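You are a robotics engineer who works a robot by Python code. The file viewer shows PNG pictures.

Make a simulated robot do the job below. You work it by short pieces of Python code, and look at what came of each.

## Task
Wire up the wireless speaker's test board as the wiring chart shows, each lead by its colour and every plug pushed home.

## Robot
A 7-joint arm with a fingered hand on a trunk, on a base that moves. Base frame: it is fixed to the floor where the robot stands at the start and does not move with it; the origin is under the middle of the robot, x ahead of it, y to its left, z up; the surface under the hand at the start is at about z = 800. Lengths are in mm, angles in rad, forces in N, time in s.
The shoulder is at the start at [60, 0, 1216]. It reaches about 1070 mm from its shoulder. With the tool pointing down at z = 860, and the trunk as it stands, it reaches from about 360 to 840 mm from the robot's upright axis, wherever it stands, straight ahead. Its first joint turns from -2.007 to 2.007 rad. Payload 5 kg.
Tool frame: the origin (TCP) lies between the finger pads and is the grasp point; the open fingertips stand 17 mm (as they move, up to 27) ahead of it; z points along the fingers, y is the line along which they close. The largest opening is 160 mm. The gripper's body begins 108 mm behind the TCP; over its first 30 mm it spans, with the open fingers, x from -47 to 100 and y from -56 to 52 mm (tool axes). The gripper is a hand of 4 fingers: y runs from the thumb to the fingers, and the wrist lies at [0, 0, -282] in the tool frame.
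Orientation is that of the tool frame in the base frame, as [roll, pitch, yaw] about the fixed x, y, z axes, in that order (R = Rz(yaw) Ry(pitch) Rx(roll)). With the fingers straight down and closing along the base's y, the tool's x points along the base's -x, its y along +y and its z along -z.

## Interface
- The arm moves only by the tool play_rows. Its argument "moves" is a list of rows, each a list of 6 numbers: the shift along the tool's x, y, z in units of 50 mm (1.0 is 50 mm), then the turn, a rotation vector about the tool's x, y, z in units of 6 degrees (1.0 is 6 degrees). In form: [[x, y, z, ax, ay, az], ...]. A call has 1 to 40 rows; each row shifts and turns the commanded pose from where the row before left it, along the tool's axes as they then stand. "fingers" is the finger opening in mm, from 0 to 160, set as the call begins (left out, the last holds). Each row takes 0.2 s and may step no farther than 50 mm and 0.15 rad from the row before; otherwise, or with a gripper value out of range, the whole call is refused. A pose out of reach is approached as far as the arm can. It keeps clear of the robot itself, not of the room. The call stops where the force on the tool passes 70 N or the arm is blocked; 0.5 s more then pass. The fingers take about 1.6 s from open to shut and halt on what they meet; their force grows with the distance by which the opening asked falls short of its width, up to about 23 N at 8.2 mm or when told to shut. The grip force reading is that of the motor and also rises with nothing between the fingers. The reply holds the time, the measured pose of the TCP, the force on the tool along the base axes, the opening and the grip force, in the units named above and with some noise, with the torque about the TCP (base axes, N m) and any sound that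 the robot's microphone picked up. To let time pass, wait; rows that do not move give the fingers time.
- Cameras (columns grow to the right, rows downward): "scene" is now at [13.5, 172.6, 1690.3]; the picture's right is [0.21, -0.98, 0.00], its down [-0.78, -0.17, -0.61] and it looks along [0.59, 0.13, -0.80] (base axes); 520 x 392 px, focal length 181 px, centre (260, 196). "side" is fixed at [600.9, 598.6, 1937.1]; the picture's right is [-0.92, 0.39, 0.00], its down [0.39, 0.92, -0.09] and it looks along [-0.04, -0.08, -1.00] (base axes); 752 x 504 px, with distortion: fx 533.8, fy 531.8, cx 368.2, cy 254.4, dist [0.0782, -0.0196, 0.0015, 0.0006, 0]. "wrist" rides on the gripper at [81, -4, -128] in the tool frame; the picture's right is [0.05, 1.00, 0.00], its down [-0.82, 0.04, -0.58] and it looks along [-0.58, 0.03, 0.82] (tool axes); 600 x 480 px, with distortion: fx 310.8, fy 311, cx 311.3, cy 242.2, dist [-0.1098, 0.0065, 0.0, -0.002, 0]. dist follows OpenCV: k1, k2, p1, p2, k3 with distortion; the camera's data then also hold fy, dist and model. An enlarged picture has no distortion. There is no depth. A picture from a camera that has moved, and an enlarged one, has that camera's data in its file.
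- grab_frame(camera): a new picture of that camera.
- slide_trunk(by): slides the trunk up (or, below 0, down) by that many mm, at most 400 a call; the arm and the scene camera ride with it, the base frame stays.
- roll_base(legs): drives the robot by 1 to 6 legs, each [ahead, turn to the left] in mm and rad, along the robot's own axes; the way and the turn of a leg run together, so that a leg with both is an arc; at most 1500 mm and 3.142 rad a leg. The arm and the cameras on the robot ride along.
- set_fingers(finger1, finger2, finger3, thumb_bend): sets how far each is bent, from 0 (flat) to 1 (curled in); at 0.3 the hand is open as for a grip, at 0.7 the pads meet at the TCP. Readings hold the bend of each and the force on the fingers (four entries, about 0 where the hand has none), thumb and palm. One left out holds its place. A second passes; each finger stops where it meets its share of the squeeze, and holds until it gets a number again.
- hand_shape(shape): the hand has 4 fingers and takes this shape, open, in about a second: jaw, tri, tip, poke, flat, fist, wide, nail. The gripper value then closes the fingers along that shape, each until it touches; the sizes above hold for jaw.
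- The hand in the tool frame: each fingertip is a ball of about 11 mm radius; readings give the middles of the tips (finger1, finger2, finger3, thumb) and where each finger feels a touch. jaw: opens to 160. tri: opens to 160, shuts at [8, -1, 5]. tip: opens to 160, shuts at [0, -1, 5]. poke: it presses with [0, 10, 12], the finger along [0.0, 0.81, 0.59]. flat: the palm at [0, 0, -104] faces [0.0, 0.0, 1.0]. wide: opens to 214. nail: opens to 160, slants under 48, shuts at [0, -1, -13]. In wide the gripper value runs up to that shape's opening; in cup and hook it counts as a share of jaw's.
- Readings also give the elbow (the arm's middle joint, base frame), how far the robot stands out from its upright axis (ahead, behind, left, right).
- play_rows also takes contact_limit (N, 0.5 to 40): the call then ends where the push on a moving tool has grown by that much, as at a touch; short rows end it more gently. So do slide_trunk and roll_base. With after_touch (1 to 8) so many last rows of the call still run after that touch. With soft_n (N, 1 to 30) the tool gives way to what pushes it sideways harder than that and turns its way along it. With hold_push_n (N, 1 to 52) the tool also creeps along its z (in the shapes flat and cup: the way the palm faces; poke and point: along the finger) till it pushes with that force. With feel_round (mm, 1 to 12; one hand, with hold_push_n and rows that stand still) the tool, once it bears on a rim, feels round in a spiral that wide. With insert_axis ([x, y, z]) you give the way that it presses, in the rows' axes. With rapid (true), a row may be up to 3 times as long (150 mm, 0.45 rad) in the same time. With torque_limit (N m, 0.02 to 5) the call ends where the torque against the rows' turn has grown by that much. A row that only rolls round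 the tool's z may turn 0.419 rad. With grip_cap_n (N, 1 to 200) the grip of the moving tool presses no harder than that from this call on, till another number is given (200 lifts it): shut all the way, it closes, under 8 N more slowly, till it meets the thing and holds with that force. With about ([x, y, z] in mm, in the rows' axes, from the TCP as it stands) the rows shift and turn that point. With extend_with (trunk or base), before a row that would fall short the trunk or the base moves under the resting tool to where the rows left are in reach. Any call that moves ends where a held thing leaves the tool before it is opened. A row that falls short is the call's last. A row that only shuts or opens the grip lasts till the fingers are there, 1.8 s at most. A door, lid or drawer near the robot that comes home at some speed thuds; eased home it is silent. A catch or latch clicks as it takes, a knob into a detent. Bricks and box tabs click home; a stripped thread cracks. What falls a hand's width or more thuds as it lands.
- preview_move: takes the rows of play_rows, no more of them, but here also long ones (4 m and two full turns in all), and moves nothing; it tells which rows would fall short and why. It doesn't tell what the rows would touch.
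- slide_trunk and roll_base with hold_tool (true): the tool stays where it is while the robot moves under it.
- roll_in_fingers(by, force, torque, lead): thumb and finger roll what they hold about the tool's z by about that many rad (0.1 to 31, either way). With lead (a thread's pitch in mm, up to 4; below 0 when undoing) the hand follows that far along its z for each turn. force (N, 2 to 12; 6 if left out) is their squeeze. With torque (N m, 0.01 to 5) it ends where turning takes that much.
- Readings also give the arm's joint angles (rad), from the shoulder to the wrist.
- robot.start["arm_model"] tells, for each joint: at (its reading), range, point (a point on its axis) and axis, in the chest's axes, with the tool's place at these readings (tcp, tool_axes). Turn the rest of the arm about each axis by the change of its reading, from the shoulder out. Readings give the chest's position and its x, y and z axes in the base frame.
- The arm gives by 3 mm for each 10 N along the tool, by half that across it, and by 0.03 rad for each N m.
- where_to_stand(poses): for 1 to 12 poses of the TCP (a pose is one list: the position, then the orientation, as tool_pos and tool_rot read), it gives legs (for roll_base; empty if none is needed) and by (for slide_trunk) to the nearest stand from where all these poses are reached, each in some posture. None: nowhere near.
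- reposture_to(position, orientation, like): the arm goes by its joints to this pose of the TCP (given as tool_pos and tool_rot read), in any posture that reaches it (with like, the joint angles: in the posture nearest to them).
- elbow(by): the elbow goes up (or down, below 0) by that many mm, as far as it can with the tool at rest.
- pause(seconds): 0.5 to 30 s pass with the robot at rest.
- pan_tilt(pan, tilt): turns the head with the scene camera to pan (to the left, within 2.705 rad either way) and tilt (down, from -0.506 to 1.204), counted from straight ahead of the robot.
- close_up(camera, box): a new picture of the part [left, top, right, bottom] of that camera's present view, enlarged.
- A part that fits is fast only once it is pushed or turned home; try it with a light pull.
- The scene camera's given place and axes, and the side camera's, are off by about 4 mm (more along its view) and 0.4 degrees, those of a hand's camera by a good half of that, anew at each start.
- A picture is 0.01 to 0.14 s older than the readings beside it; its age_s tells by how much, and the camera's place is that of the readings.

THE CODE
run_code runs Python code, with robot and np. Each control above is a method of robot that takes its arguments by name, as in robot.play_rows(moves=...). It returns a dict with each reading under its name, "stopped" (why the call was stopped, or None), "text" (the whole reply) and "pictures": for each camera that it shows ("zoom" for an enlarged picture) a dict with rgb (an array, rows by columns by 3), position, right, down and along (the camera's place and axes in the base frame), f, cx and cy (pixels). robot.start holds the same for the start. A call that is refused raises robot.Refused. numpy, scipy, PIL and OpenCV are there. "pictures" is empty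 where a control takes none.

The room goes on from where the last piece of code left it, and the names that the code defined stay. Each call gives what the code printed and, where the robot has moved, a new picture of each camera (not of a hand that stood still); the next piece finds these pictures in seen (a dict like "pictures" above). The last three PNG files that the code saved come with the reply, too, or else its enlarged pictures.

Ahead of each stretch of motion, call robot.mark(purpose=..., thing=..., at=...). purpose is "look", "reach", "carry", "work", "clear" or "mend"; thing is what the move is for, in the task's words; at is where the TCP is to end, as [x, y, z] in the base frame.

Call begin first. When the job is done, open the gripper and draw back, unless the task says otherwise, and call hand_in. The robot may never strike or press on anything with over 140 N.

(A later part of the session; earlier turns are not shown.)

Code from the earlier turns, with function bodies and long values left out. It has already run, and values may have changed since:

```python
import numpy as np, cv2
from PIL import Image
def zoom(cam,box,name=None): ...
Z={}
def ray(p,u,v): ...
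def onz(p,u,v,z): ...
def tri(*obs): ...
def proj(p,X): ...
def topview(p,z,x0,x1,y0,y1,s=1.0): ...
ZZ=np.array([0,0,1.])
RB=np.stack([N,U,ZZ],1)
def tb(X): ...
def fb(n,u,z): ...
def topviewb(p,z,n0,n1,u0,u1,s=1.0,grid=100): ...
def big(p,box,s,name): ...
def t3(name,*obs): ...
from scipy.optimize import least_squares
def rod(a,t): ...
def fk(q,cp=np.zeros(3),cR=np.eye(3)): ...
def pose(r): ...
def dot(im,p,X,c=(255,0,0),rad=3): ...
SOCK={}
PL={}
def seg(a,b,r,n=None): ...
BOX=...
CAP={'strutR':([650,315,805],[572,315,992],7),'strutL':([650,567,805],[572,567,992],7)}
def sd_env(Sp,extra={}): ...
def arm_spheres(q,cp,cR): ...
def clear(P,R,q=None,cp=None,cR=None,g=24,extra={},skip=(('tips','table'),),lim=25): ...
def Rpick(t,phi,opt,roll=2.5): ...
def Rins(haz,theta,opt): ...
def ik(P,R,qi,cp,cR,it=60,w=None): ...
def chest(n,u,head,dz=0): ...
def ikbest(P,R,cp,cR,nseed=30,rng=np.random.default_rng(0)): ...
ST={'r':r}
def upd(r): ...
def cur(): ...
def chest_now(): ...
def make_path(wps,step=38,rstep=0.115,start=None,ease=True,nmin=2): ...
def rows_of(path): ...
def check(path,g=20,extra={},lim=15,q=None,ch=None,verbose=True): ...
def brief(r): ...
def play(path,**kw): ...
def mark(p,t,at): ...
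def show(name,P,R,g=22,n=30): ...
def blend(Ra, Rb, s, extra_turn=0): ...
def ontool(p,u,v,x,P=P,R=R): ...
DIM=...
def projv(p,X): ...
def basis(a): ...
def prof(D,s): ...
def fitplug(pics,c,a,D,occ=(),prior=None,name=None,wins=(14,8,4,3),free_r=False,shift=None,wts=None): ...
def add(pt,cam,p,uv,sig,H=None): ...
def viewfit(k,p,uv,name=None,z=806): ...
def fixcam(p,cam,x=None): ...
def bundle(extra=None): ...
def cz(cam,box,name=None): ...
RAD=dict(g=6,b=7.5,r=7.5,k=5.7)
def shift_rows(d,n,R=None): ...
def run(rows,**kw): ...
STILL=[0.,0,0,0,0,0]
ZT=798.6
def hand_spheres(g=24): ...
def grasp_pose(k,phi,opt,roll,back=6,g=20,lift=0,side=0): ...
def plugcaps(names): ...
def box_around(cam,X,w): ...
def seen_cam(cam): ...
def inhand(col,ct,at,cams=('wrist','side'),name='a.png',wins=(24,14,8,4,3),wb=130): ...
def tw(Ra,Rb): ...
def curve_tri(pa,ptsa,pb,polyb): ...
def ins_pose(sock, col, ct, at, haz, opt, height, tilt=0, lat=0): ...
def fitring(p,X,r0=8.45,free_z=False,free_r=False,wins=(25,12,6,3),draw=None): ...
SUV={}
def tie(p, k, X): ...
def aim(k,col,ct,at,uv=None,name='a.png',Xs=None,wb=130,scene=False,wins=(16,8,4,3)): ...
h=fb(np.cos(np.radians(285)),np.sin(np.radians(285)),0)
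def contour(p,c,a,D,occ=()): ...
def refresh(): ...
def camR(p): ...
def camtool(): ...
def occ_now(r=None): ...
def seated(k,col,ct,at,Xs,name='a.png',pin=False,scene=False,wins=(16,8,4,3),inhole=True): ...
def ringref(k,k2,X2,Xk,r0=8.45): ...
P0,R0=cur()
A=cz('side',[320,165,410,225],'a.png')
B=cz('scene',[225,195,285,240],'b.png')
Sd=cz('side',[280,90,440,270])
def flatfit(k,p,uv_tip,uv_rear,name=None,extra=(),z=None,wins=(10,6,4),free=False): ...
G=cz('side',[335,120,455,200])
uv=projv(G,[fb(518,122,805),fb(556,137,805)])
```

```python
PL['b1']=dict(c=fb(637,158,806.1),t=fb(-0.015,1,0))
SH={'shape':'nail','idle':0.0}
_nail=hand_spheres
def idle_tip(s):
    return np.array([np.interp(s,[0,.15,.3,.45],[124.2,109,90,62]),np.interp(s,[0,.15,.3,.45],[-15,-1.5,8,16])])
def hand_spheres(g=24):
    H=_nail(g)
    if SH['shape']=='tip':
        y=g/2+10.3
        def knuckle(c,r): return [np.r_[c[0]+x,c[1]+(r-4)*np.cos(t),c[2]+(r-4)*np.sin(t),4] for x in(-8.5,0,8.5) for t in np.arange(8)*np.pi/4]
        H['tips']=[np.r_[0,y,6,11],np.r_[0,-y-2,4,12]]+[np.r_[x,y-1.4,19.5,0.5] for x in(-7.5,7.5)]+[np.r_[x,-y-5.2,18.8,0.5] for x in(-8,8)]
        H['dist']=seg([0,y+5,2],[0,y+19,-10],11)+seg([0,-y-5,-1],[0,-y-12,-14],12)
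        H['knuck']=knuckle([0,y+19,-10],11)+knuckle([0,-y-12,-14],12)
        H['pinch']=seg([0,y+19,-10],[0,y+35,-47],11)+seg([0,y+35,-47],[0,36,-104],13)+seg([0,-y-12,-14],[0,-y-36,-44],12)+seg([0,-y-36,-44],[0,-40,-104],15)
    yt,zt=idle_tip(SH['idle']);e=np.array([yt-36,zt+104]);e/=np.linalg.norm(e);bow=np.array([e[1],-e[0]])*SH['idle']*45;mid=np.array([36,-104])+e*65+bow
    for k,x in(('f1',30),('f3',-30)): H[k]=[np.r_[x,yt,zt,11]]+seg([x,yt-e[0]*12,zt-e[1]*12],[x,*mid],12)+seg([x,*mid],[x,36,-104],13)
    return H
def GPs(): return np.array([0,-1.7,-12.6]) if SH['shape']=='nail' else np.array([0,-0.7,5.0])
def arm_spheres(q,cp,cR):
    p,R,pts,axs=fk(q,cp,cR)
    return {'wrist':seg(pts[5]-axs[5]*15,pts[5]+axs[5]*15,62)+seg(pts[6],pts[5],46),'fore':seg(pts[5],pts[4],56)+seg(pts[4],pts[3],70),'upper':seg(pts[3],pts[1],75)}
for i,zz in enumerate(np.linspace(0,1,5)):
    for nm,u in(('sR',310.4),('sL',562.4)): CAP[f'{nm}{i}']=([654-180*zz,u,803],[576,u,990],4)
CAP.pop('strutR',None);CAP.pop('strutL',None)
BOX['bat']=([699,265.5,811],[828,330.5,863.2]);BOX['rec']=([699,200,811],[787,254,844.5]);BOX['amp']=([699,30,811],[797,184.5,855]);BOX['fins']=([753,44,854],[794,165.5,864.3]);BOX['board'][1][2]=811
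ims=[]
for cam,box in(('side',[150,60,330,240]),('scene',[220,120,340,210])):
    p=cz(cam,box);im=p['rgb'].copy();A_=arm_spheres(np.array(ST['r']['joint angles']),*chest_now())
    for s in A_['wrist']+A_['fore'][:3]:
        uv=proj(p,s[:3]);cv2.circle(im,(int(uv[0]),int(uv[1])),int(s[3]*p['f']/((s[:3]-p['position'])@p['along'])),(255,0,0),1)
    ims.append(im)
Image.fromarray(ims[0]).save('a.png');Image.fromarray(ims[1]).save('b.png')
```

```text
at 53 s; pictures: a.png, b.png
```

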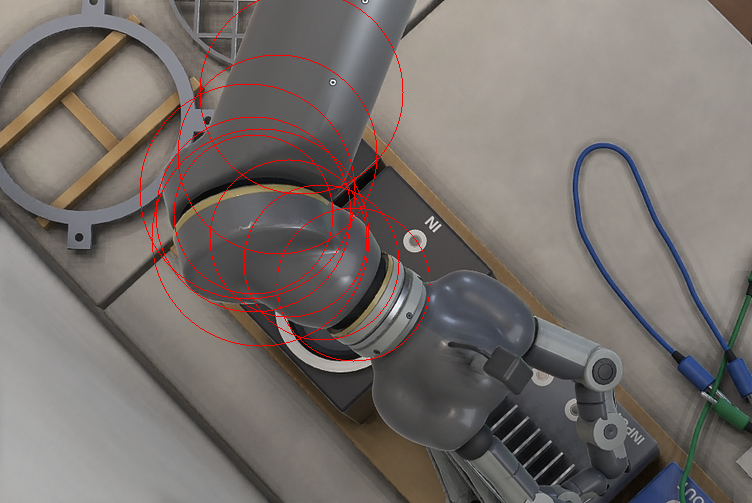

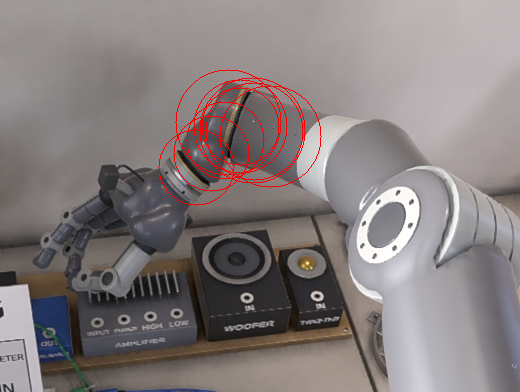

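```python
def grasp_pose(k,phi,opt,roll,back=6,g=20,lift=0,side=0,yaw=0):
    t=PL[k]['t']*[1,1,0];t/=np.linalg.norm(t);R=Rpick(rod(ZZ,np.radians(yaw))@t,phi,opt,roll);c=PL[k]['c']-back*t+side*R[:,1]*[1,1,0];P=c-R@GPs()
    low=min((P+R@s[:3])[2]-s[3] for s in hand_spheres(g)['tips']);P[2]+=ZT-low+lift
    return P,R
def rest_plug(col,edge_pt,taz,s,over=6.):
    # plug with its tip on the lower top and its sleeve on the edge, 'over' mm behind the body
    D=DIM[col];Lr=over+28+D['pl']-D['pr'];rr=D['rr0']+(D['rr1']-D['rr0'])*over/10
    al=least_squares(lambda x:s+rr*np.cos(x[0])-D['pr']-Lr*np.sin(x[0]),[0.3]).x[0]
    t=fb(np.cos(np.radians(taz)),np.sin(np.radians(taz)),0);a=t*np.cos(al)-ZZ*np.sin(al);up=t*np.sin(al)+ZZ*np.cos(al)
    return edge_pt+up*rr+a*(over+14),a,np.degrees(al)
def hold_pose(c,a,theta,opt,back=4,roll=3,off=0):
    # pads on the plug's axis, 'back' behind its middle; 'off' mm above the axis
    al=np.degrees(np.arcsin(-a[2]));R=Rpick(a,90-theta-al,opt,roll);up=np.cross(a,np.cross(ZZ,a));up/=np.linalg.norm(up)
    return c-back*a+off*up-R@GPs(),R
cp,cR=chest_now();SH['shape']='tip'
for phi in(0,4,8):
    Pg,Rg=grasp_pose('b1',phi,'M',3,back=6,g=21);show(f'b1 {phi}',Pg,Rg,n=16);print('    ',clear(Pg,Rg,g=21,extra=plugcaps(['g1','g2','b2']),lim=20))
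c,a,al=rest_plug('b',fb(738,11,869.5),90,14.7);print(tb(c),al)
for th,off in((90,8),(35,1)):
    P,R=hold_pose(c,a,th,'M',back=2,off=off);show(f'rest {th}',P,R,n=16);print('    ',clear(P,R,g=18,lim=12))
SH['idle']=0.25
for hz in(60,90,120):
    R=Rins(hz,35,'M');P=SOCK['WOOF']+ZZ*17-R@GPs();show(f'WOOF {hz}',P,R,n=16);print('    ',clear(P,R,g=15,lim=20))
SH['idle']=0
```

```text
b1 0
    [-0.36  1.06  0.42  1.47  2.86 -0.9   0.84] [(17.8, 'wrist', 'chart'), (30.2, 'fore', 'chart')]
    [-0.78  1.02 -0.2   1.47  0.06  0.85  3.  ] [(10.7, 'wrist', 'chart'), (30.2, 'fore', 'chart')]
    [-0.56  1.02  0.12  1.47 -0.35  0.83 -3.  ] [(9.5, 'wrist', 'chart'), (30.2, 'fore', 'chart')]
    [-0.68  1.01 -0.06  1.47 -2.83 -0.83  0.42] [(16.1, 'wrist', 'chart'), (30.2, 'fore', 'chart')]
     [(-8.8, 'pinch', 'amp'), (2.4, 'tips', 'b2r'), (3.4, 'dist', 'b2r'), (7.0, 'tips', 'b2'), (8.3, 'dist', 'table'), (8.4, 'dist', 'b2'), (10.7, 'dist', 'board'), (12.7, 'pinch', 'board'), (12.8, 'knuck', 'board'), (13.0, 'tips', 'board'), (13.8, 'knuck', 'b2r'), (15.3, 'knuck', 'b2'), (15.6, 'pinch', 'b2r'), (16.7, 'knuck', 'amp'), (16.9, 'dist', 'amp'), (18.9, 'pinch', 'b2')]
b1 4
    [-0.73  1.01 -0.18  1.49 -2.57 -0.83  0.2 ] [(33.8, 'wrist', 'chart')]
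    [-0.46  1.02  0.23  1.49 -0.39  0.8  -3.  ] [(27.5, 'wrist', 'chart')]
    [-0.67  1.01 -0.08  1.49  0.02  0.81  3.  ] [(28.4, 'wrist', 'chart')]
     [(-8.5, 'pinch', 'amp'), (2.6, 'tips', 'b2r'), (3.9, 'dist', 'b2r'), (7.1, 'tips', 'b2'), (8.8, 'dist', 'b2'), (8.8, 'dist', 'table'), (11.0, 'dist', 'board'), (12.7, 'knuck', 'board'), (13.0, 'tips', 'board'), (13.1, 'pinch', 'board'), (15.0, 'knuck', 'b2r'), (16.4, 'pinch', 'b2r'), (16.6, 'knuck', 'b2'), (16.8, 'dist', 'amp'), (16.8, 'knuck', 'amp'), (19.9, 'pinch', 'b2')]
b1 8
    [-0.35  1.03  0.34  1.51 -0.43  0.78 -3.  ] []
    [-0.6   1.   -0.03  1.51 -2.66 -0.78  0.2 ] []
    [-0.62  1.   -0.06  1.51  0.11  0.79  2.9 ] []
     [(-8.4, 'pinch', 'amp'), (2.8, 'tips', 'b2r'), (4.4, 'dist', 'b2r'), (7.2, 'tips', 'b2'), (9.2, 'dist', 'b2'), (9.2, 'dist', 'table'), (11.2, 'dist', 'board'), (12.5, 'knuck', 'board'), (13.1, 'tips', 'board'), (13.4, 'pinch', 'board'), (16.1, 'knuck', 'b2r'), (16.8, 'dist', 'amp'), (16.8, 'knuck', 'amp'), (17.2, 'pinch', 'b2r'), (17.7, 'knuck', 'b2')]
[738.    31.2  867.85] 13.996610230987315
rest 90
    [-0.64  1.12 -0.2   1.08 -2.86 -1.23  0.55] []
    [-0.33  1.15  0.39  1.08  2.86 -1.35  0.87] []
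    [-0.64  1.13 -0.21  1.08 -0.39  1.23  3.  ] []
     [(4.0, 'tips', 'amp'), (5.2, 'tips', 'fins'), (7.9, 'dist', 'fins'), (8.2, 'tips', 'woof')]
rest 35
    [-0.18  1.24 -0.02  1.02  0.35  1.44  2.15] []
    [-0.17  1.24 -0.01  1.02 -1.98 -1.44 -0.16] []
     [(-3.0, 'tips', 'amp'), (-1.1, 'tips', 'fins'), (-0.2, 'knuck', 'woof'), (0.6, 'dist', 'woof'), (1.3, 'knuck', 'cone'), (1.6, 'dist', 'cone'), (1.6, 'pinch', 'cone'), (1.7, 'pinch', 'woof'), (5.4, 'tips', 'woof'), (6.1, 'dist', 'amp'), (8.2, 'dist', 'fins'), (11.4, 'tips', 'cone')]
WOOF 60
    [-0.52  1.38 -0.    0.63 -1.06  1.89 -2.96] []
    [-0.57  1.38 -0.16  0.63 -2.86 -1.86  1.34] []
     [(-2.1, 'tips', 'cone'), (0.3, 'tips', 'woof'), (4.4, 'dist', 'cone'), (8.5, 'dist', 'woof'), (11.6, 'knuck', 'cone'), (14.7, 'knuck', 'woof'), (15.1, 'pinch', 'cone'), (18.3, 'pinch', 'woof')]
WOOF 90
    [-0.56  1.11  0.02  1.19 -1.07  1.3  -2.89] []
    [-0.57  1.11 -0.    1.19  2.82 -1.29  0.97] []
     [(-2.1, 'tips', 'cone'), (0.3, 'tips', 'woof'), (4.4, 'dist', 'cone'), (8.5, 'dist', 'woof'), (11.6, 'knuck', 'cone'), (15.1, 'pinch', 'cone'), (17.1, 'knuck', 'woof')]
WOOF 120
    [-0.55  0.93  0.02  1.58 -1.25  0.82 -2.84] []
    [-0.55  0.93  0.02  1.58  2.32 -0.82  0.72] []
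     [(-2.1, 'tips', 'cone'), (0.3, 'tips', 'woof'), (4.4, 'dist', 'cone'), (8.5, 'dist', 'woof'), (11.6, 'knuck', 'cone'), (15.1, 'pinch', 'cone'), (17.1, 'knuck', 'woof')]
at 53 s; pictures: none, as the robot has not moved
```

```python
def colmask(rgb,col):
    f=rgb.astype(float)+8;r_,g_,b_=f[...,0],f[...,1],f[...,2]
    return {'b':(b_/r_>1.35)&(b_/g_>1.15),'g':(g_/r_>1.3)&(g_/b_>1.15),'r':(r_/g_>1.6)&(r_/b_>1.4)}[col]
def cord_at(p,col,n,u,z,rad=7):
    vv,uu=np.nonzero(colmask(p['rgb'],col));d=np.array(p['along'])+np.outer((uu-p['cx'])/p['f'],p['right'])+np.outer((vv-p['cy'])/p['f'],p['down'])
    X=(p['position']+d*((z-p['position'][2])/d[:,2])[:,None])@RB;c=np.array([n,u])
    for _ in range(3):
        m=np.linalg.norm(X[:,:2]-c,axis=1)<rad;c=X[m,:2].mean(0)
    w,v=np.linalg.eigh(np.cov(X[m,:2].T));t=v[:,1]
    return fb(*c,z),np.degrees(np.arctan2(t[1],t[0]))%180
Sd=cz('side',[300,110,420,210])
for n_,u_ in[(602,140),(598,120),(592,102),(586,85),(578,55)]:
    X,az=cord_at(Sd,'b',n_,u_,ZT+2.5);print(tb(X),round(az))
X,az=cord_at(Sd,'b',597,116,ZT+2.5)
PL['cord']=dict(c=X,t=fb(np.cos(np.radians(az)),np.sin(np.radians(az)),0))
SH['shape']='nail';RAD['c']=2
Pg,Rg=grasp_pose('cord',0,'M',4,back=0,g=12,yaw=104-az);print(tb(Pg));show('cord',Pg,Rg,n=16);print(clear(Pg,Rg,g=12,extra=plugcaps(['g1','g2','b1','b2']),lim=15))
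P0,R0=cur();print(tw(R0,Rg))
et=1 if tw(R0,Rg)<0 else 0
wps=[(fb(705,135,945),blend(R0,Rg,0.3,et)),(fb(650,108,935),blend(R0,Rg,0.65,et)),(fb(605,110,890),blend(R0,Rg,0.93,et)),(Pg+ZZ*35,Rg)]
path=make_path(wps,rstep=0.14);check(path,g=14,lim=30)
print(robot.preview_move(moves=rows_of(path))['text'])
```

```text
[601.91 140.05 801.1 ] 77
[597.33 120.3  801.1 ] 76
[591.34 102.33 801.1 ] 68
[585.32  85.27 801.1 ] 74
[577.48  55.14 801.1 ] 76
[593.78 115.77 798.83]
cord
    [-0.38  1.01  0.31  1.63 -0.65  0.75 -3.  ] [(34.3, 'wrist', 'chart')]
    [-0.37  1.01  0.33  1.63  2.86 -0.75  0.54] [(38.9, 'wrist', 'chart')]
    [-0.7   0.98 -0.12  1.63 -2.78 -0.7   0.05] [(34.9, 'wrist', 'chart')]
    [-0.7   0.98 -0.12  1.63 -0.01  0.7   2.84] [(32.9, 'wrist', 'chart')]
[(-4.8, 'knuck', 'b1r'), (-2.2, 'dist', 'b1r'), (-2.2, 'pinch', 'b1r'), (1.3, 'knuck', 'b1'), (1.4, 'dist', 'table'), (3.8, 'knuck', 'table'), (3.8, 'pinch', 'table'), (4.1, 'dist', 'b1'), (4.1, 'pinch', 'b1'), (12.5, 'knuck', 'g2'), (12.9, 'f1', 'table'), (12.9, 'f3', 'table'), (13.4, 'tips', 'b1r')]
-177.53278036017548
rows 26 q end [-0.96  0.97 -0.47  1.66  0.38  0.85  2.49] 
 near: [(9.8, 10, ('f3', 'cone')), (11.0, 10, ('f3', 'woof')), (12.1, 8, ('f3', 'fins')), (15.1, 13, ('f1', 'cone')), (19.4, 13, ('f1', 'woof')), (21.4, 8, ('f3', 'amp')), (24.1, 11, ('f1', 'fins'))]
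every row is in reach
fingertips at the last pose, as now bent (base frame): [[502.0, 274.0, 821.0], [503.0, 310.0, 838.0], [409.0, 281.0, 843.0], [518.0, 321.0, 835.0]]
at 53 s; pictures: scene, wrist, side, 203_zoom.png
```

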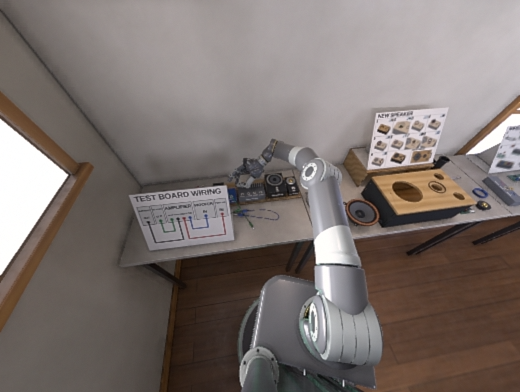

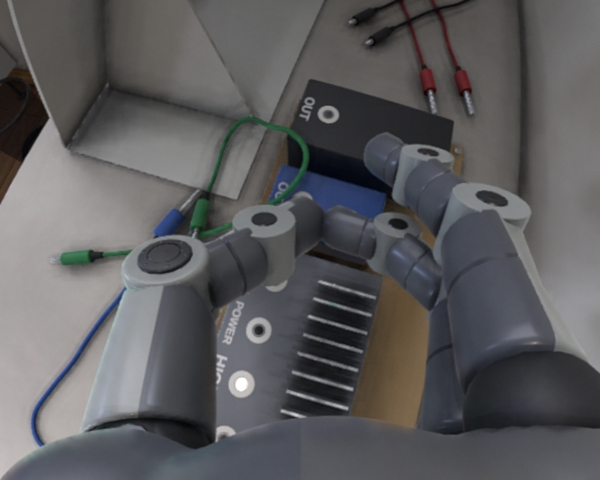

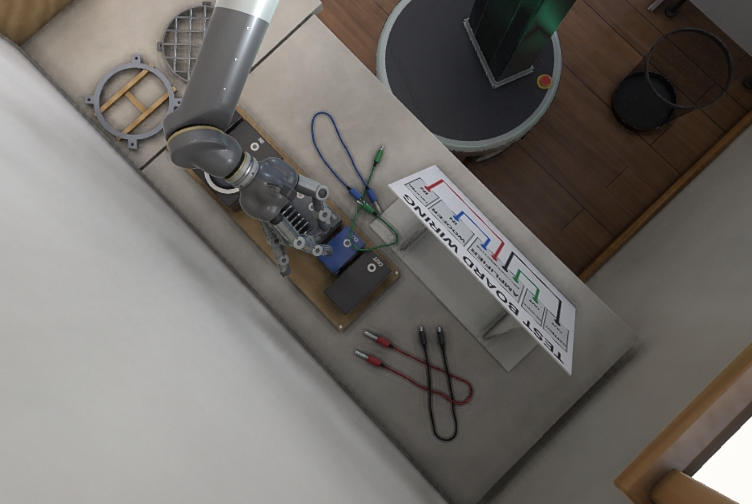

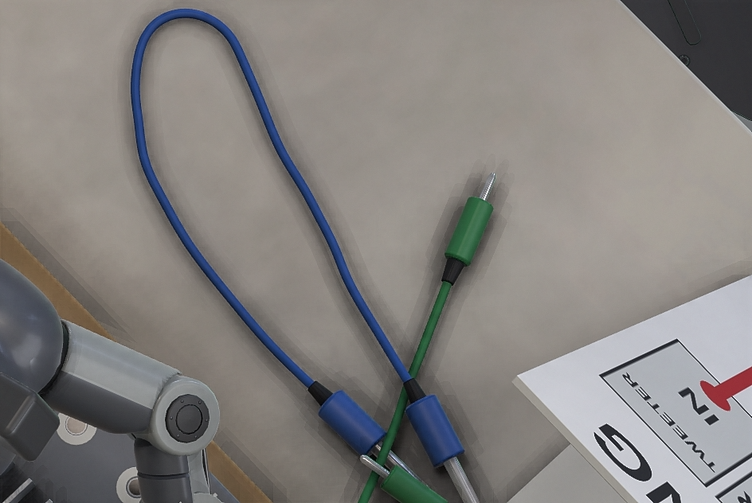

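```python
X,az=cord_at(Sd,'b',594,110,ZT+2.5);PL['cord']=dict(c=X,t=fb(np.cos(np.radians(az)),np.sin(np.radians(az)),0));print(tb(X),az)
Pg,Rg=grasp_pose('cord',0,'M',3,back=0,g=12,yaw=90-az);print(clear(Pg,Rg,g=12,extra=plugcaps(['g1','g2','b1','b2']),lim=10))
wps=[(fb(700,130,955),blend(R0,Rg,0.3,et)),(fb(645,105,945),blend(R0,Rg,0.65,et)),(fb(600,106,890),blend(R0,Rg,0.93,et)),(Pg+ZZ*30,Rg)]
path=make_path(wps,rstep=0.14);check(path,g=14,lim=25)
pv=robot.preview_move(moves=rows_of(path))['text'];print(pv)
if pv.startswith('every'):
    mark('reach','blue lead, cord by its front plug',Pg)
    r=play(path,fingers=13,grip_cap_n=8);print(r['shape'])
    cz('wrist',[200,100,420,276],'a.png');
```

```text
[594.21 109.81 801.1 ] 70.83146576416935
[(2.0, 'dist', 'table'), (4.7, 'knuck', 'table'), (4.7, 'pinch', 'table'), (8.4, 'knuck', 'g2')]
rows 28 q end [-0.97  0.98 -0.5   1.69  0.47  0.83  2.67] 
 near: [(15.5, 10, ('f3', 'cone')), (17.9, 10, ('f3', 'woof')), (20.1, 8, ('f3', 'fins')), (21.6, 13, ('f1', 'cone'))]
every row is in reach
fingertips at the last pose, as now bent (base frame): [[493.0, 271.0, 815.0], [502.0, 307.0, 833.0], [403.0, 301.0, 836.0], [519.0, 314.0, 830.0]]
t 59.3 stop None | pos [590.9  110.49 829.  ] F [-0.88 -0.63 -1.3 ] M [-0.01, -0.02, 0.0] gap 13.5 gf 0.0 [0.1, 0.1, 0.0, 0.1, 0.0, 0.0]
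  tips [[30.1, 120.7, -10.3], [-0.4, 16.5, -12.9], [-30.1, 126.0, -15.4], [-0.1, -19.8, -14.1]] q [-0.977, 0.983, -0.513, 1.695, 0.49, 0.834, 2.634] chest z 1216.0
   ["joints allow a turn about the tool's z of: [1.047, -6.283]"]
  err [-0.95  0.68  0.02] [0.34 0.13 0.58]
nail
at 59 s; pictures: scene, wrist, side, a.png
```

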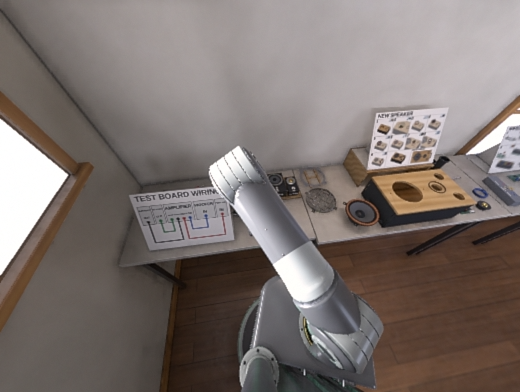

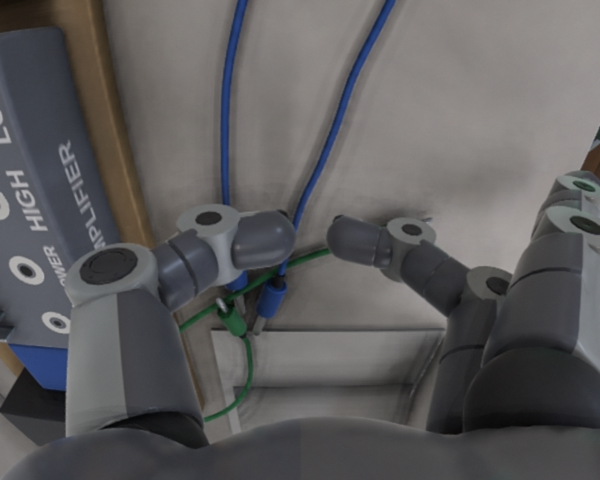

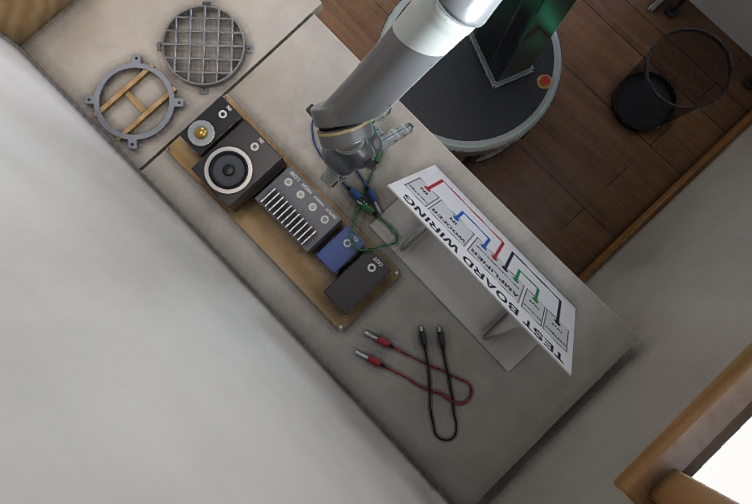

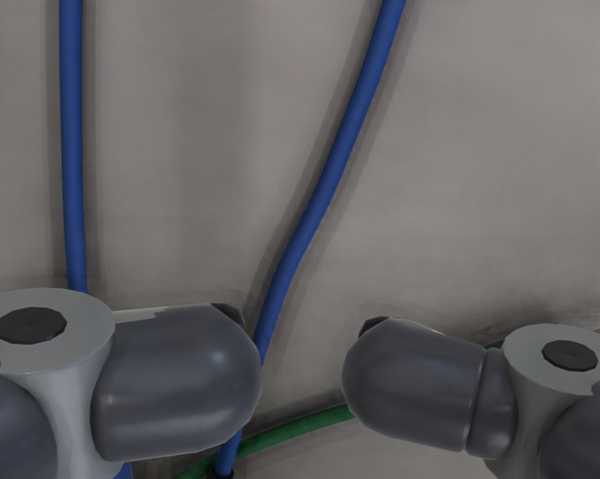

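```python
Pc,Rc=camtool();w=cz('wrist',[200,100,420,276])
X,az=cord_at(w,'b',594,108,ZT+2.3);print(tb(X),az)
B_=Pc+Rc@GPs();t=fb(np.cos(np.radians(az)),np.sin(np.radians(az)),0);nn=np.cross(ZZ,t);lat=((X-B_)@nn)*nn;print('lateral',tb(lat))
r=run(shift_rows(lat-ZZ*24,3))
r=run(shift_rows(-ZZ*10,8),contact_limit=3.0)
cz('wrist',[230,140,400,276],'a.png');
```

```text
[592.42 108.13 800.9 ] 69.98953738411741
lateral [-0.32  0.12  0.  ]
t 60.3 stop None | pos [591.06 109.79 805.5 ] F [-0.07 -0.19 -0.5 ] M [-0.04, 0.03, -0.02] gap 13.5 gf 0.1 [0.0, 0.0, 0.0, 0.1, 0.0, 0.1]
  tips [[29.9, 124.8, -14.8], [-0.4, 16.5, -12.9], [-30.1, 126.0, -15.4], [-0.1, -19.8, -14.1]] q [-0.956, 1.023, -0.483, 1.677, 0.51, 0.798, 2.641] chest z 1215.4
   ["joints allow a turn about the tool's z of: [0.873, -6.283]"]
t 62.4 stop stopped in row 8: the force on the tool changed by as much as was asked; the commanded pose now lies on the row's line, as far along as the tool got | pos [591.29 111.52 799.5 ] F [-0.46 -0.36  1.7 ] M [-0.01, -0.07, -0.03] gap 13.2 gf 0.0 [0.0, 0.1, 0.1, 0.1, 1.5, 0.0]
  tips [[29.9, 124.8, -14.8], [-0.4, 16.5, -12.9], [-30.1, 126.0, -15.4], [0.2, -19.5, -14.1]] q [-0.955, 1.035, -0.478, 1.672, 0.518, 0.787, 2.641] chest z 1215.4
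   ['touch: [-, -, -, [0.1, -20.1, -1.8]]', "joints allow a turn about the tool's z of: [0.873, -6.283]", "stopped in row 8: the force on the tool changed by as much as was asked; the commanded pose now lies on the row's line, as far along as the tool got"]
at 62 s; pictures: scene, wrist, side, a.png
```

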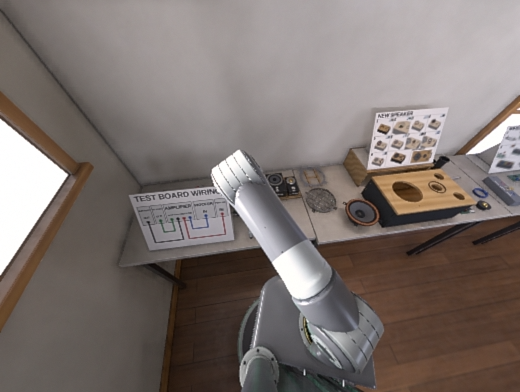

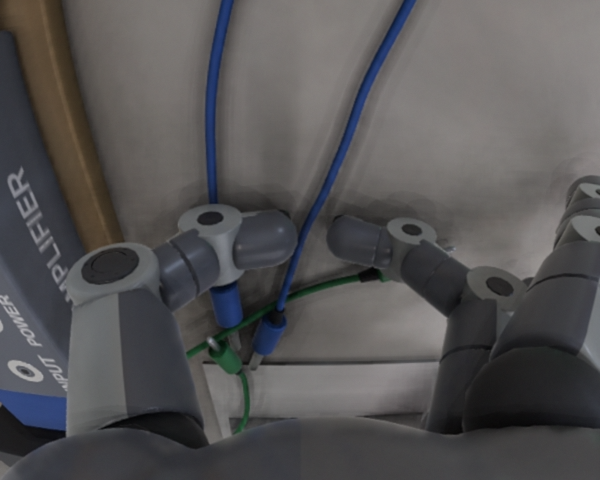

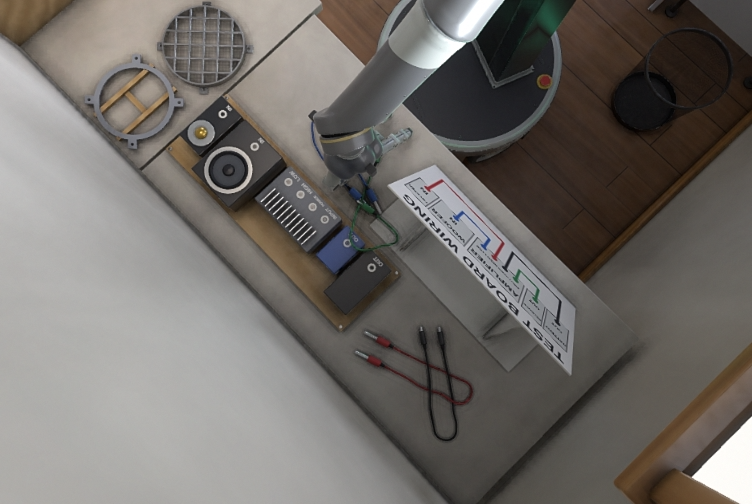

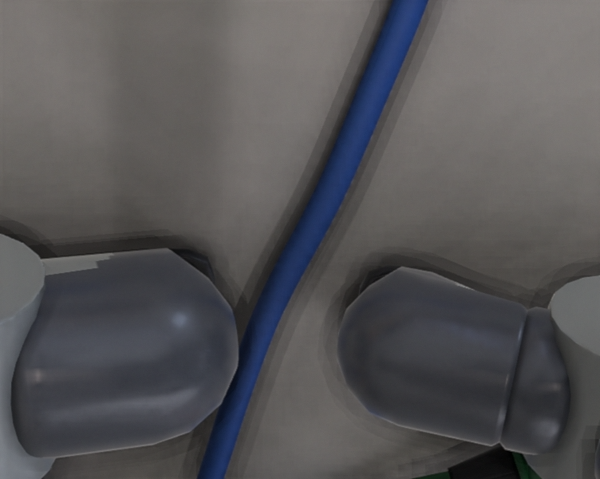

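```python
r=run([STILL]*5,fingers=0,grip_cap_n=8,hold_push_n=3)
cz('wrist',[230,140,400,276],'a.png');
```

```text
t 64.3 stop None | pos [591.49 111.77 799.9 ] F [-0.99  0.48  4.1 ] M [-0.09, 0.18, 0.01] gap 0.0 gf 8.2 [1.3, 0.0, 1.2, 0.1, 1.2, 0.0]
  tips [[29.8, 109.1, -2.9], [0.0, 7.4, -9.4], [-30.6, 107.9, -2.9], [0.8, -12.0, -12.7]] q [-0.955, 1.033, -0.478, 1.676, 0.518, 0.789, 2.641] chest z 1215.4
   ['mean force: [0.39, 0.85, 3.41]', 'touch: [[29.9, 109.7, 6.7], -, [-29.4, 109.4, 5.7], [-0.5, -11.6, -0.8]]', "joints allow a turn about the tool's z of: [0.873, -6.283]"]
at 65 s; pictures: scene, wrist, side, a.png
```

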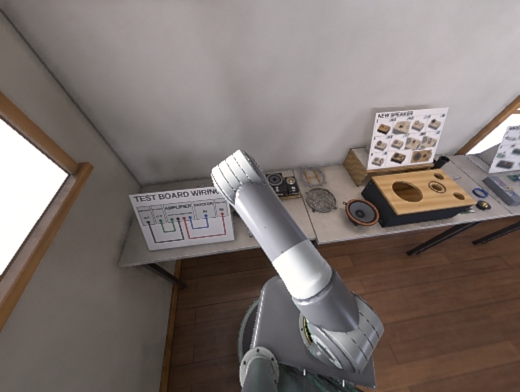

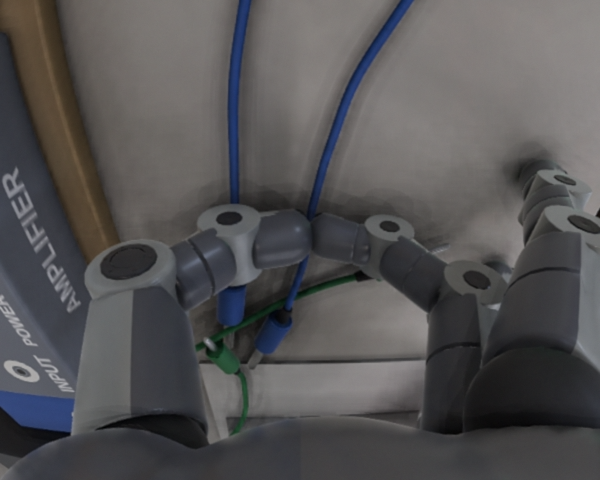

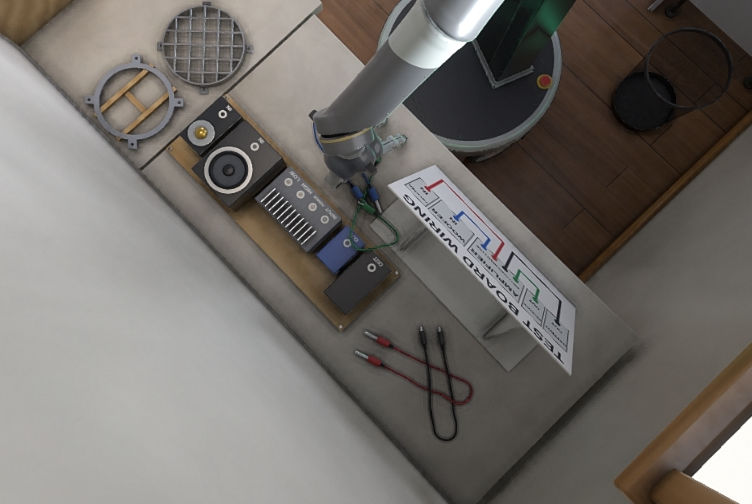

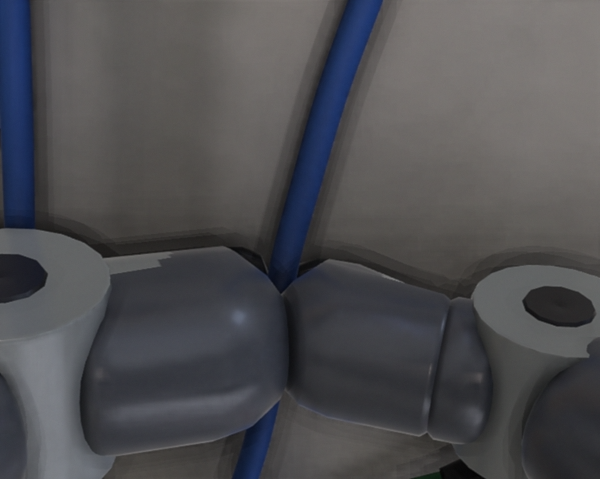

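```python
mark('carry','blue lead, front plug to the step by the woofer',fb(738,-40,872))
r=run(shift_rows(ZZ*16+fb(-2,-5,0),3))
cz('wrist',[200,140,420,400],'a.png');cz('side',[310,140,410,220],'b.png');
```

```text
t 65.9 stop None | pos [589.48 106.43 816.3 ] F [-0.43  0.27  0.1 ] M [-0.04, 0.02, 0.0] gap 0.0 gf 8.5 [0.1, 0.0, 0.1, 0.1, 0.0, 0.0]
  tips [[30.8, 95.5, 5.5], [0.1, 6.7, -9.5], [-29.8, 97.4, 2.6], [0.8, -12.0, -12.7]] q [-0.965, 1.0, -0.496, 1.698, 0.499, 0.805, 2.639] chest z 1215.4
   ["joints allow a turn about the tool's z of: [0.873, -6.283]"]
at 66 s; pictures: scene, wrist, side, a.png, b.png
```

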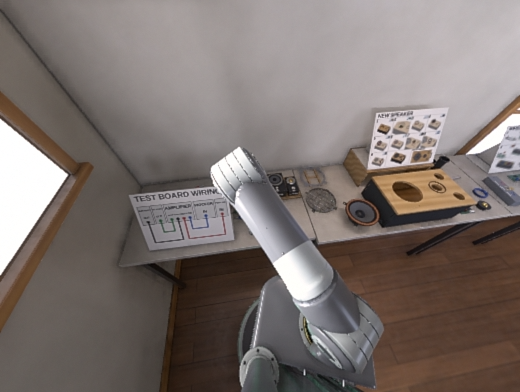

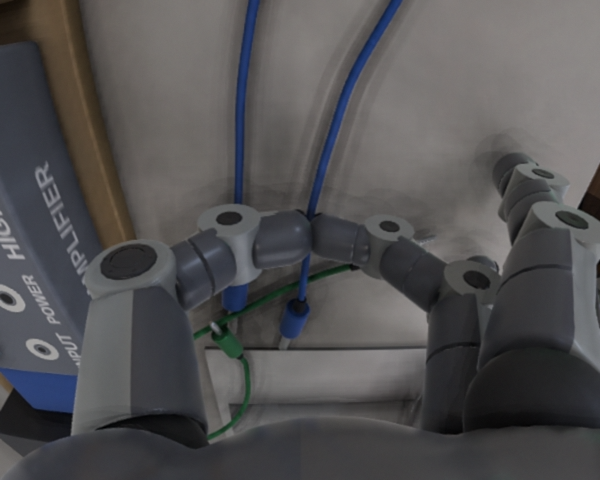

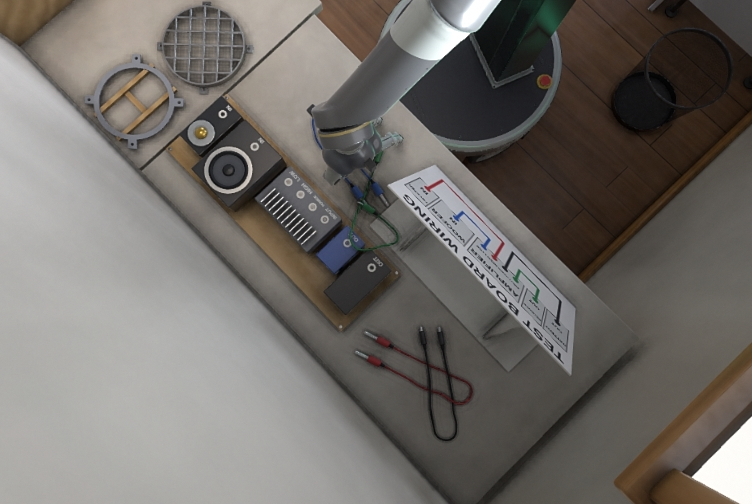

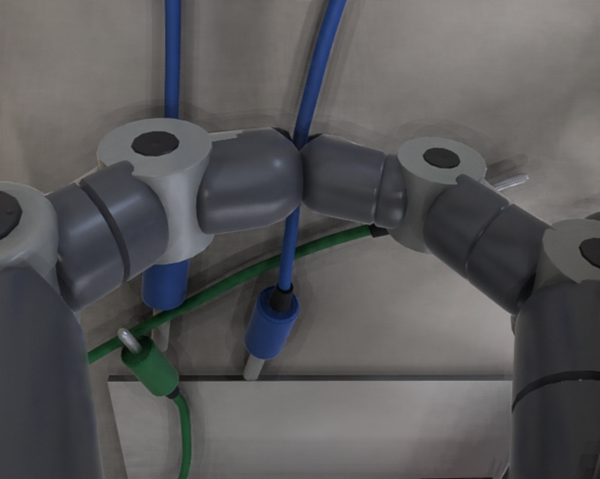

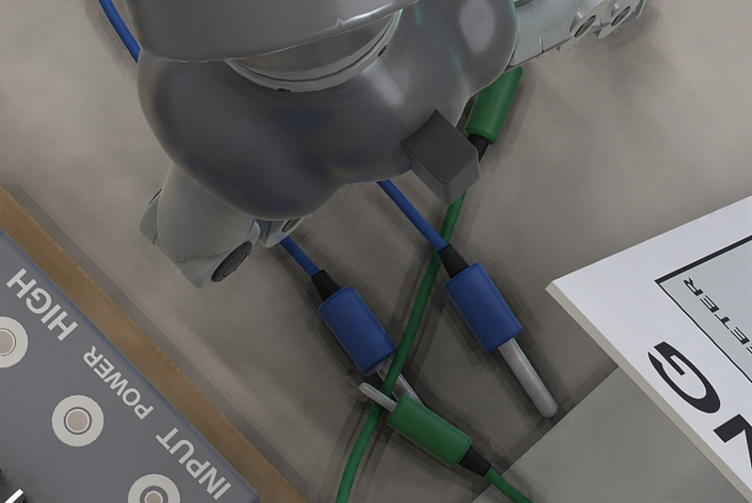

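```python
r=run(shift_rows(ZZ*12,2)+[STILL]*3,fingers=0,grip_cap_n=16)
r=run(shift_rows(fb(-6,-24,10),3))
cz('wrist',[200,140,420,400],'a.png');cz('side',[310,140,410,220],'b.png');
```

```text
t 67.1 stop None | pos [589.37 106.15 828.4 ] F [-0.4   0.36  0.9 ] M [0.01, -0.02, -0.01] gap 0.0 gf 15.4 [0.0, 0.1, 0.0, 0.0, 0.1, 0.1]
  tips [[30.4, 93.6, 4.3], [0.1, 7.2, -11.0], [-30.3, 95.1, 6.0], [-0.7, -10.3, -13.1]] q [-0.972, 0.979, -0.508, 1.705, 0.485, 0.824, 2.639] chest z 1215.4
   ['mean force: [-0.06, -0.33, -0.12]', "joints allow a turn about the tool's z of: [1.047, -6.283]"]
t 68.2 stop None | pos [582.47  80.97 836.1 ] F [ 0.05  0.41 -0.2 ] M [0.01, -0.03, 0.02] gap 0.0 gf 15.9 [0.0, 0.0, 0.1, 0.0, 0.1, 0.0]
  tips [[30.4, 93.6, 4.3], [0.1, 7.2, -11.0], [-30.3, 95.1, 6.0], [-0.7, -10.3, -13.1]] q [-0.942, 0.944, -0.513, 1.754, 0.485, 0.808, 2.594] chest z 1215.4
   ["joints allow a turn about the tool's z of: [1.047, -6.283]"]
at 68 s; pictures: scene, wrist, side, a.png, b.png
```

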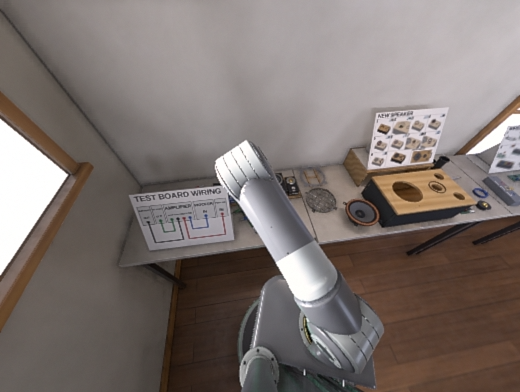

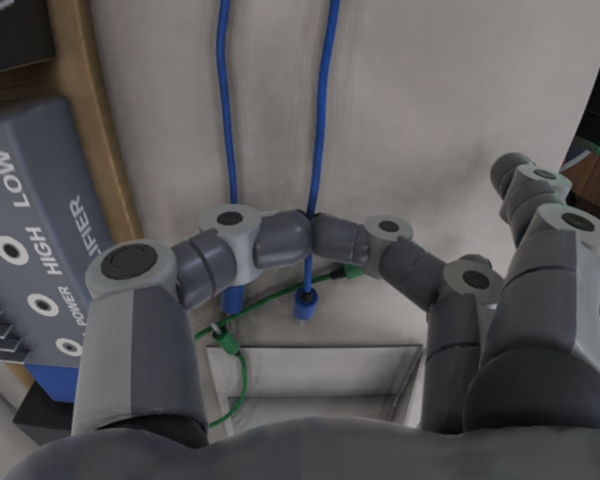

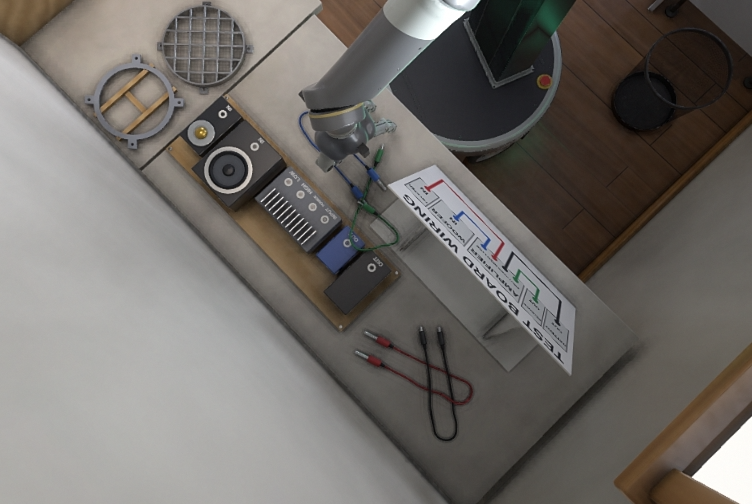

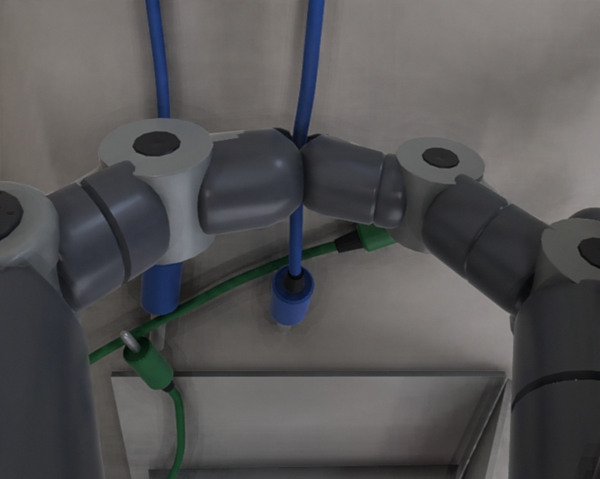

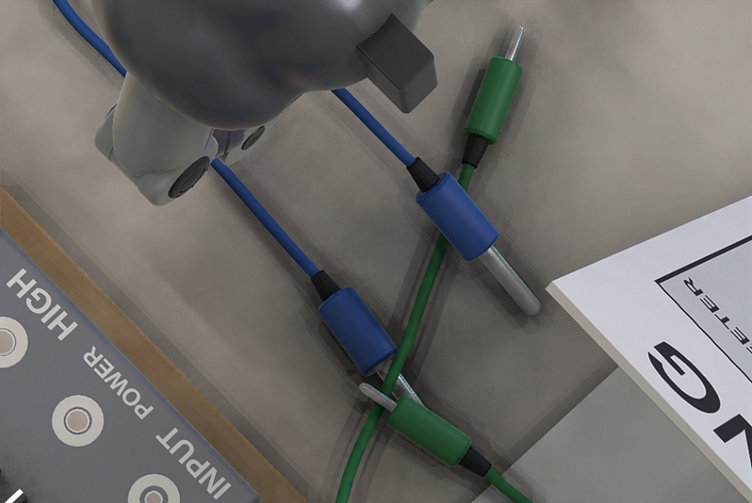

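```python
P0,R0=cur()
path=make_path([(fb(585,35,880),R0),(fb(610,20,945),R0),(fb(650,25,985),R0)],step=25);check(path,g=0,lim=25)
r=play(path)
cz('wrist',[200,140,420,400],'a.png');cz('scene',[225,170,305,240],'b.png');
```

```text
rows 10 q end [-0.87  0.81 -0.64  1.55  0.2   1.2   2.52] 
 near: []
t 70.7 stop None | pos [651.3   26.78 984.2 ] F [ 1.08  0.02 -0.6 ] M [0.0, 0.03, 0.01] gap 0.0 gf 15.7 [0.0, 0.1, 0.0, 0.1, 0.1, 0.0]
  tips [[30.4, 93.6, 4.3], [0.1, 7.2, -11.0], [-30.3, 95.1, 6.0], [-0.7, -10.3, -13.1]] q [-0.874, 0.813, -0.648, 1.545, 0.204, 1.21, 2.513] chest z 1215.4
   ["joints allow a turn about the tool's z of: [1.571, -6.283]"]
  err [ 1.3   1.78 -0.8 ] [-0.12  0.29 -0.  ]
at 71 s; pictures: scene, wrist, side, a.png, b.png
```

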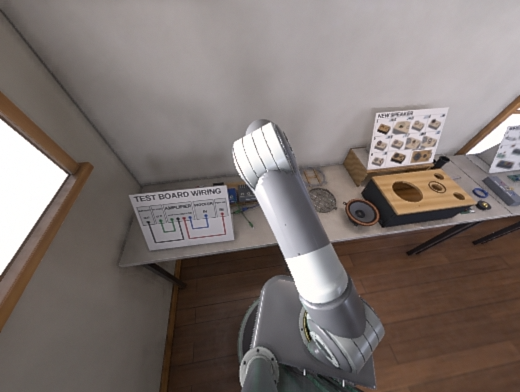

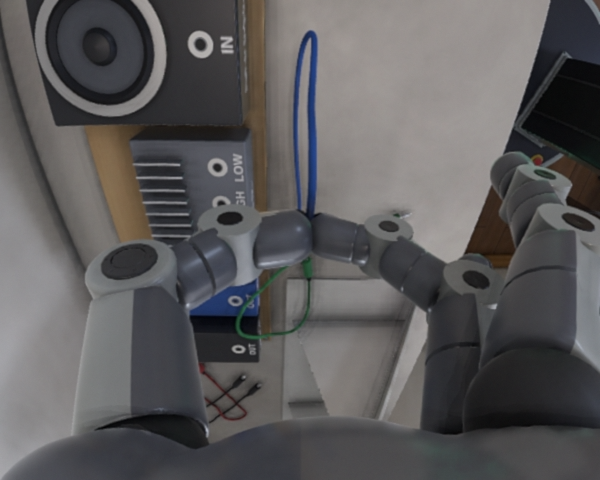

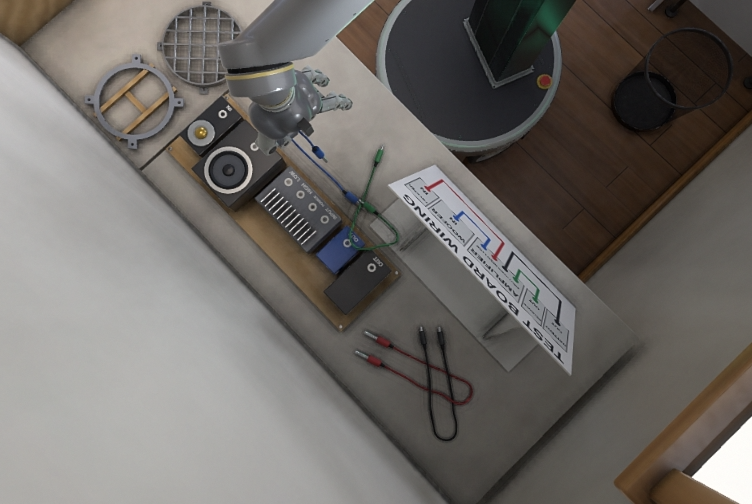

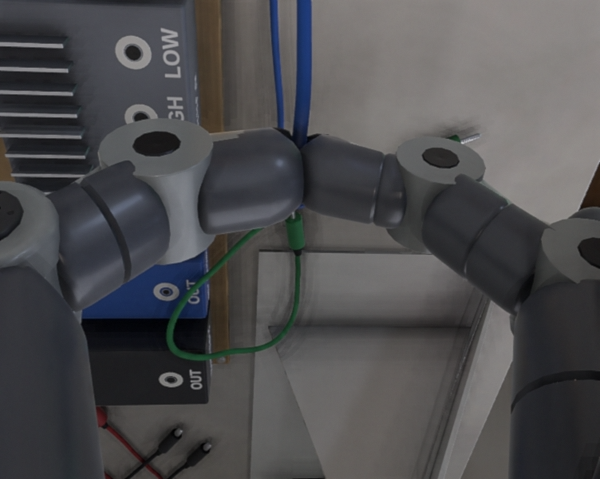

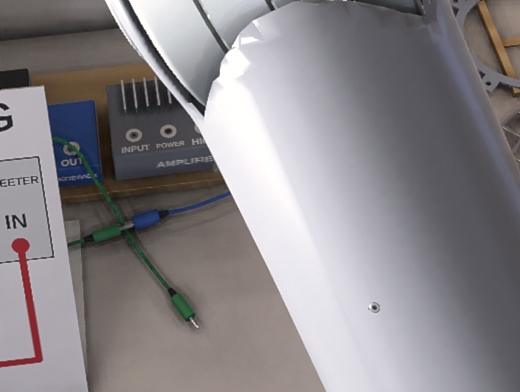

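```python
p=cz('side',[270,110,370,177],'a.png')
P,R=cur();pin0=P+R@np.array([0,-1.5,-2]);print(tb(pin0))
```

```text
[652.91  26.79 986.11]
at 72 s; pictures: a.png
```

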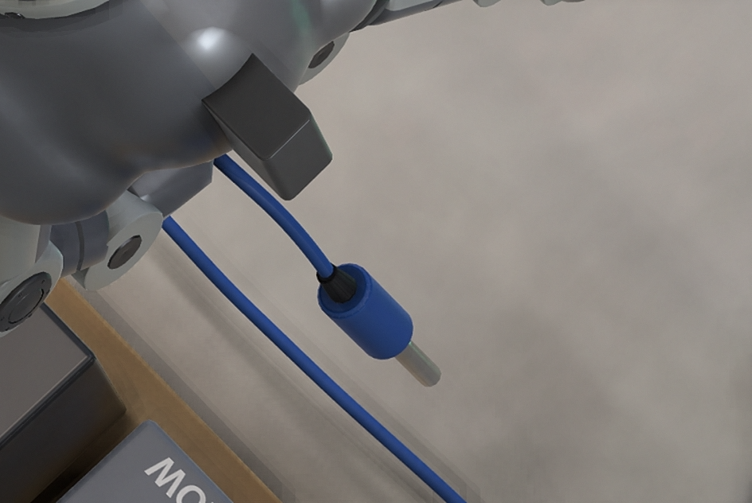

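```python
def init2(p,uv_rear,uv_tip,zr,col,down=True):
    Xr=onz(p,*uv_rear,zr);L=28+DIM[col]['pl'];o,d=ray(p,*uv_tip);b=(Xr-o)@d;disc=L*L-(np.linalg.norm(Xr-o)**2-b*b)
    Xt=o+d*(b+np.sqrt(max(disc,0))*(1 if down else -1));a=(Xt-Xr)/np.linalg.norm(Xt-Xr);return Xr+14*a,a
for zr in(930,950):
    c,a=init2(p,(344,289),(434,381),zr,'b');print(tb(c),tb(a))
    c,a=fitplug([p],c,a,DIM['b'],prior=lambda c,a:[(c[2]-zr+12)*0.02],wins=(10,8,5,4),name='a.png');print('tip',tb(c+44*a),'rear',tb(c-24*a),np.linalg.norm(c-24*a-pin0))
```

```text
[643.62  66.36 916.97] [-0.12  0.34 -0.93]
fit c [644.93  68.5  926.01] a [-0.129, 0.33, -0.935] r 7.45 n 84 med res 0.04 shift 
tip [639.23  83.01 884.86] rear [648.03  60.58 948.45] 50.82981492752894
[646.17  71.84 936.9 ] [-0.12  0.33 -0.94]
fit c [644.94  68.53 926.12] a [-0.13, 0.33, -0.935] r 7.45 n 84 med res 0.04 shift 
tip [639.24  83.03 884.97] rear [648.05  60.62 948.57] 50.76970903586764
at 72 s; pictures: a.png
```

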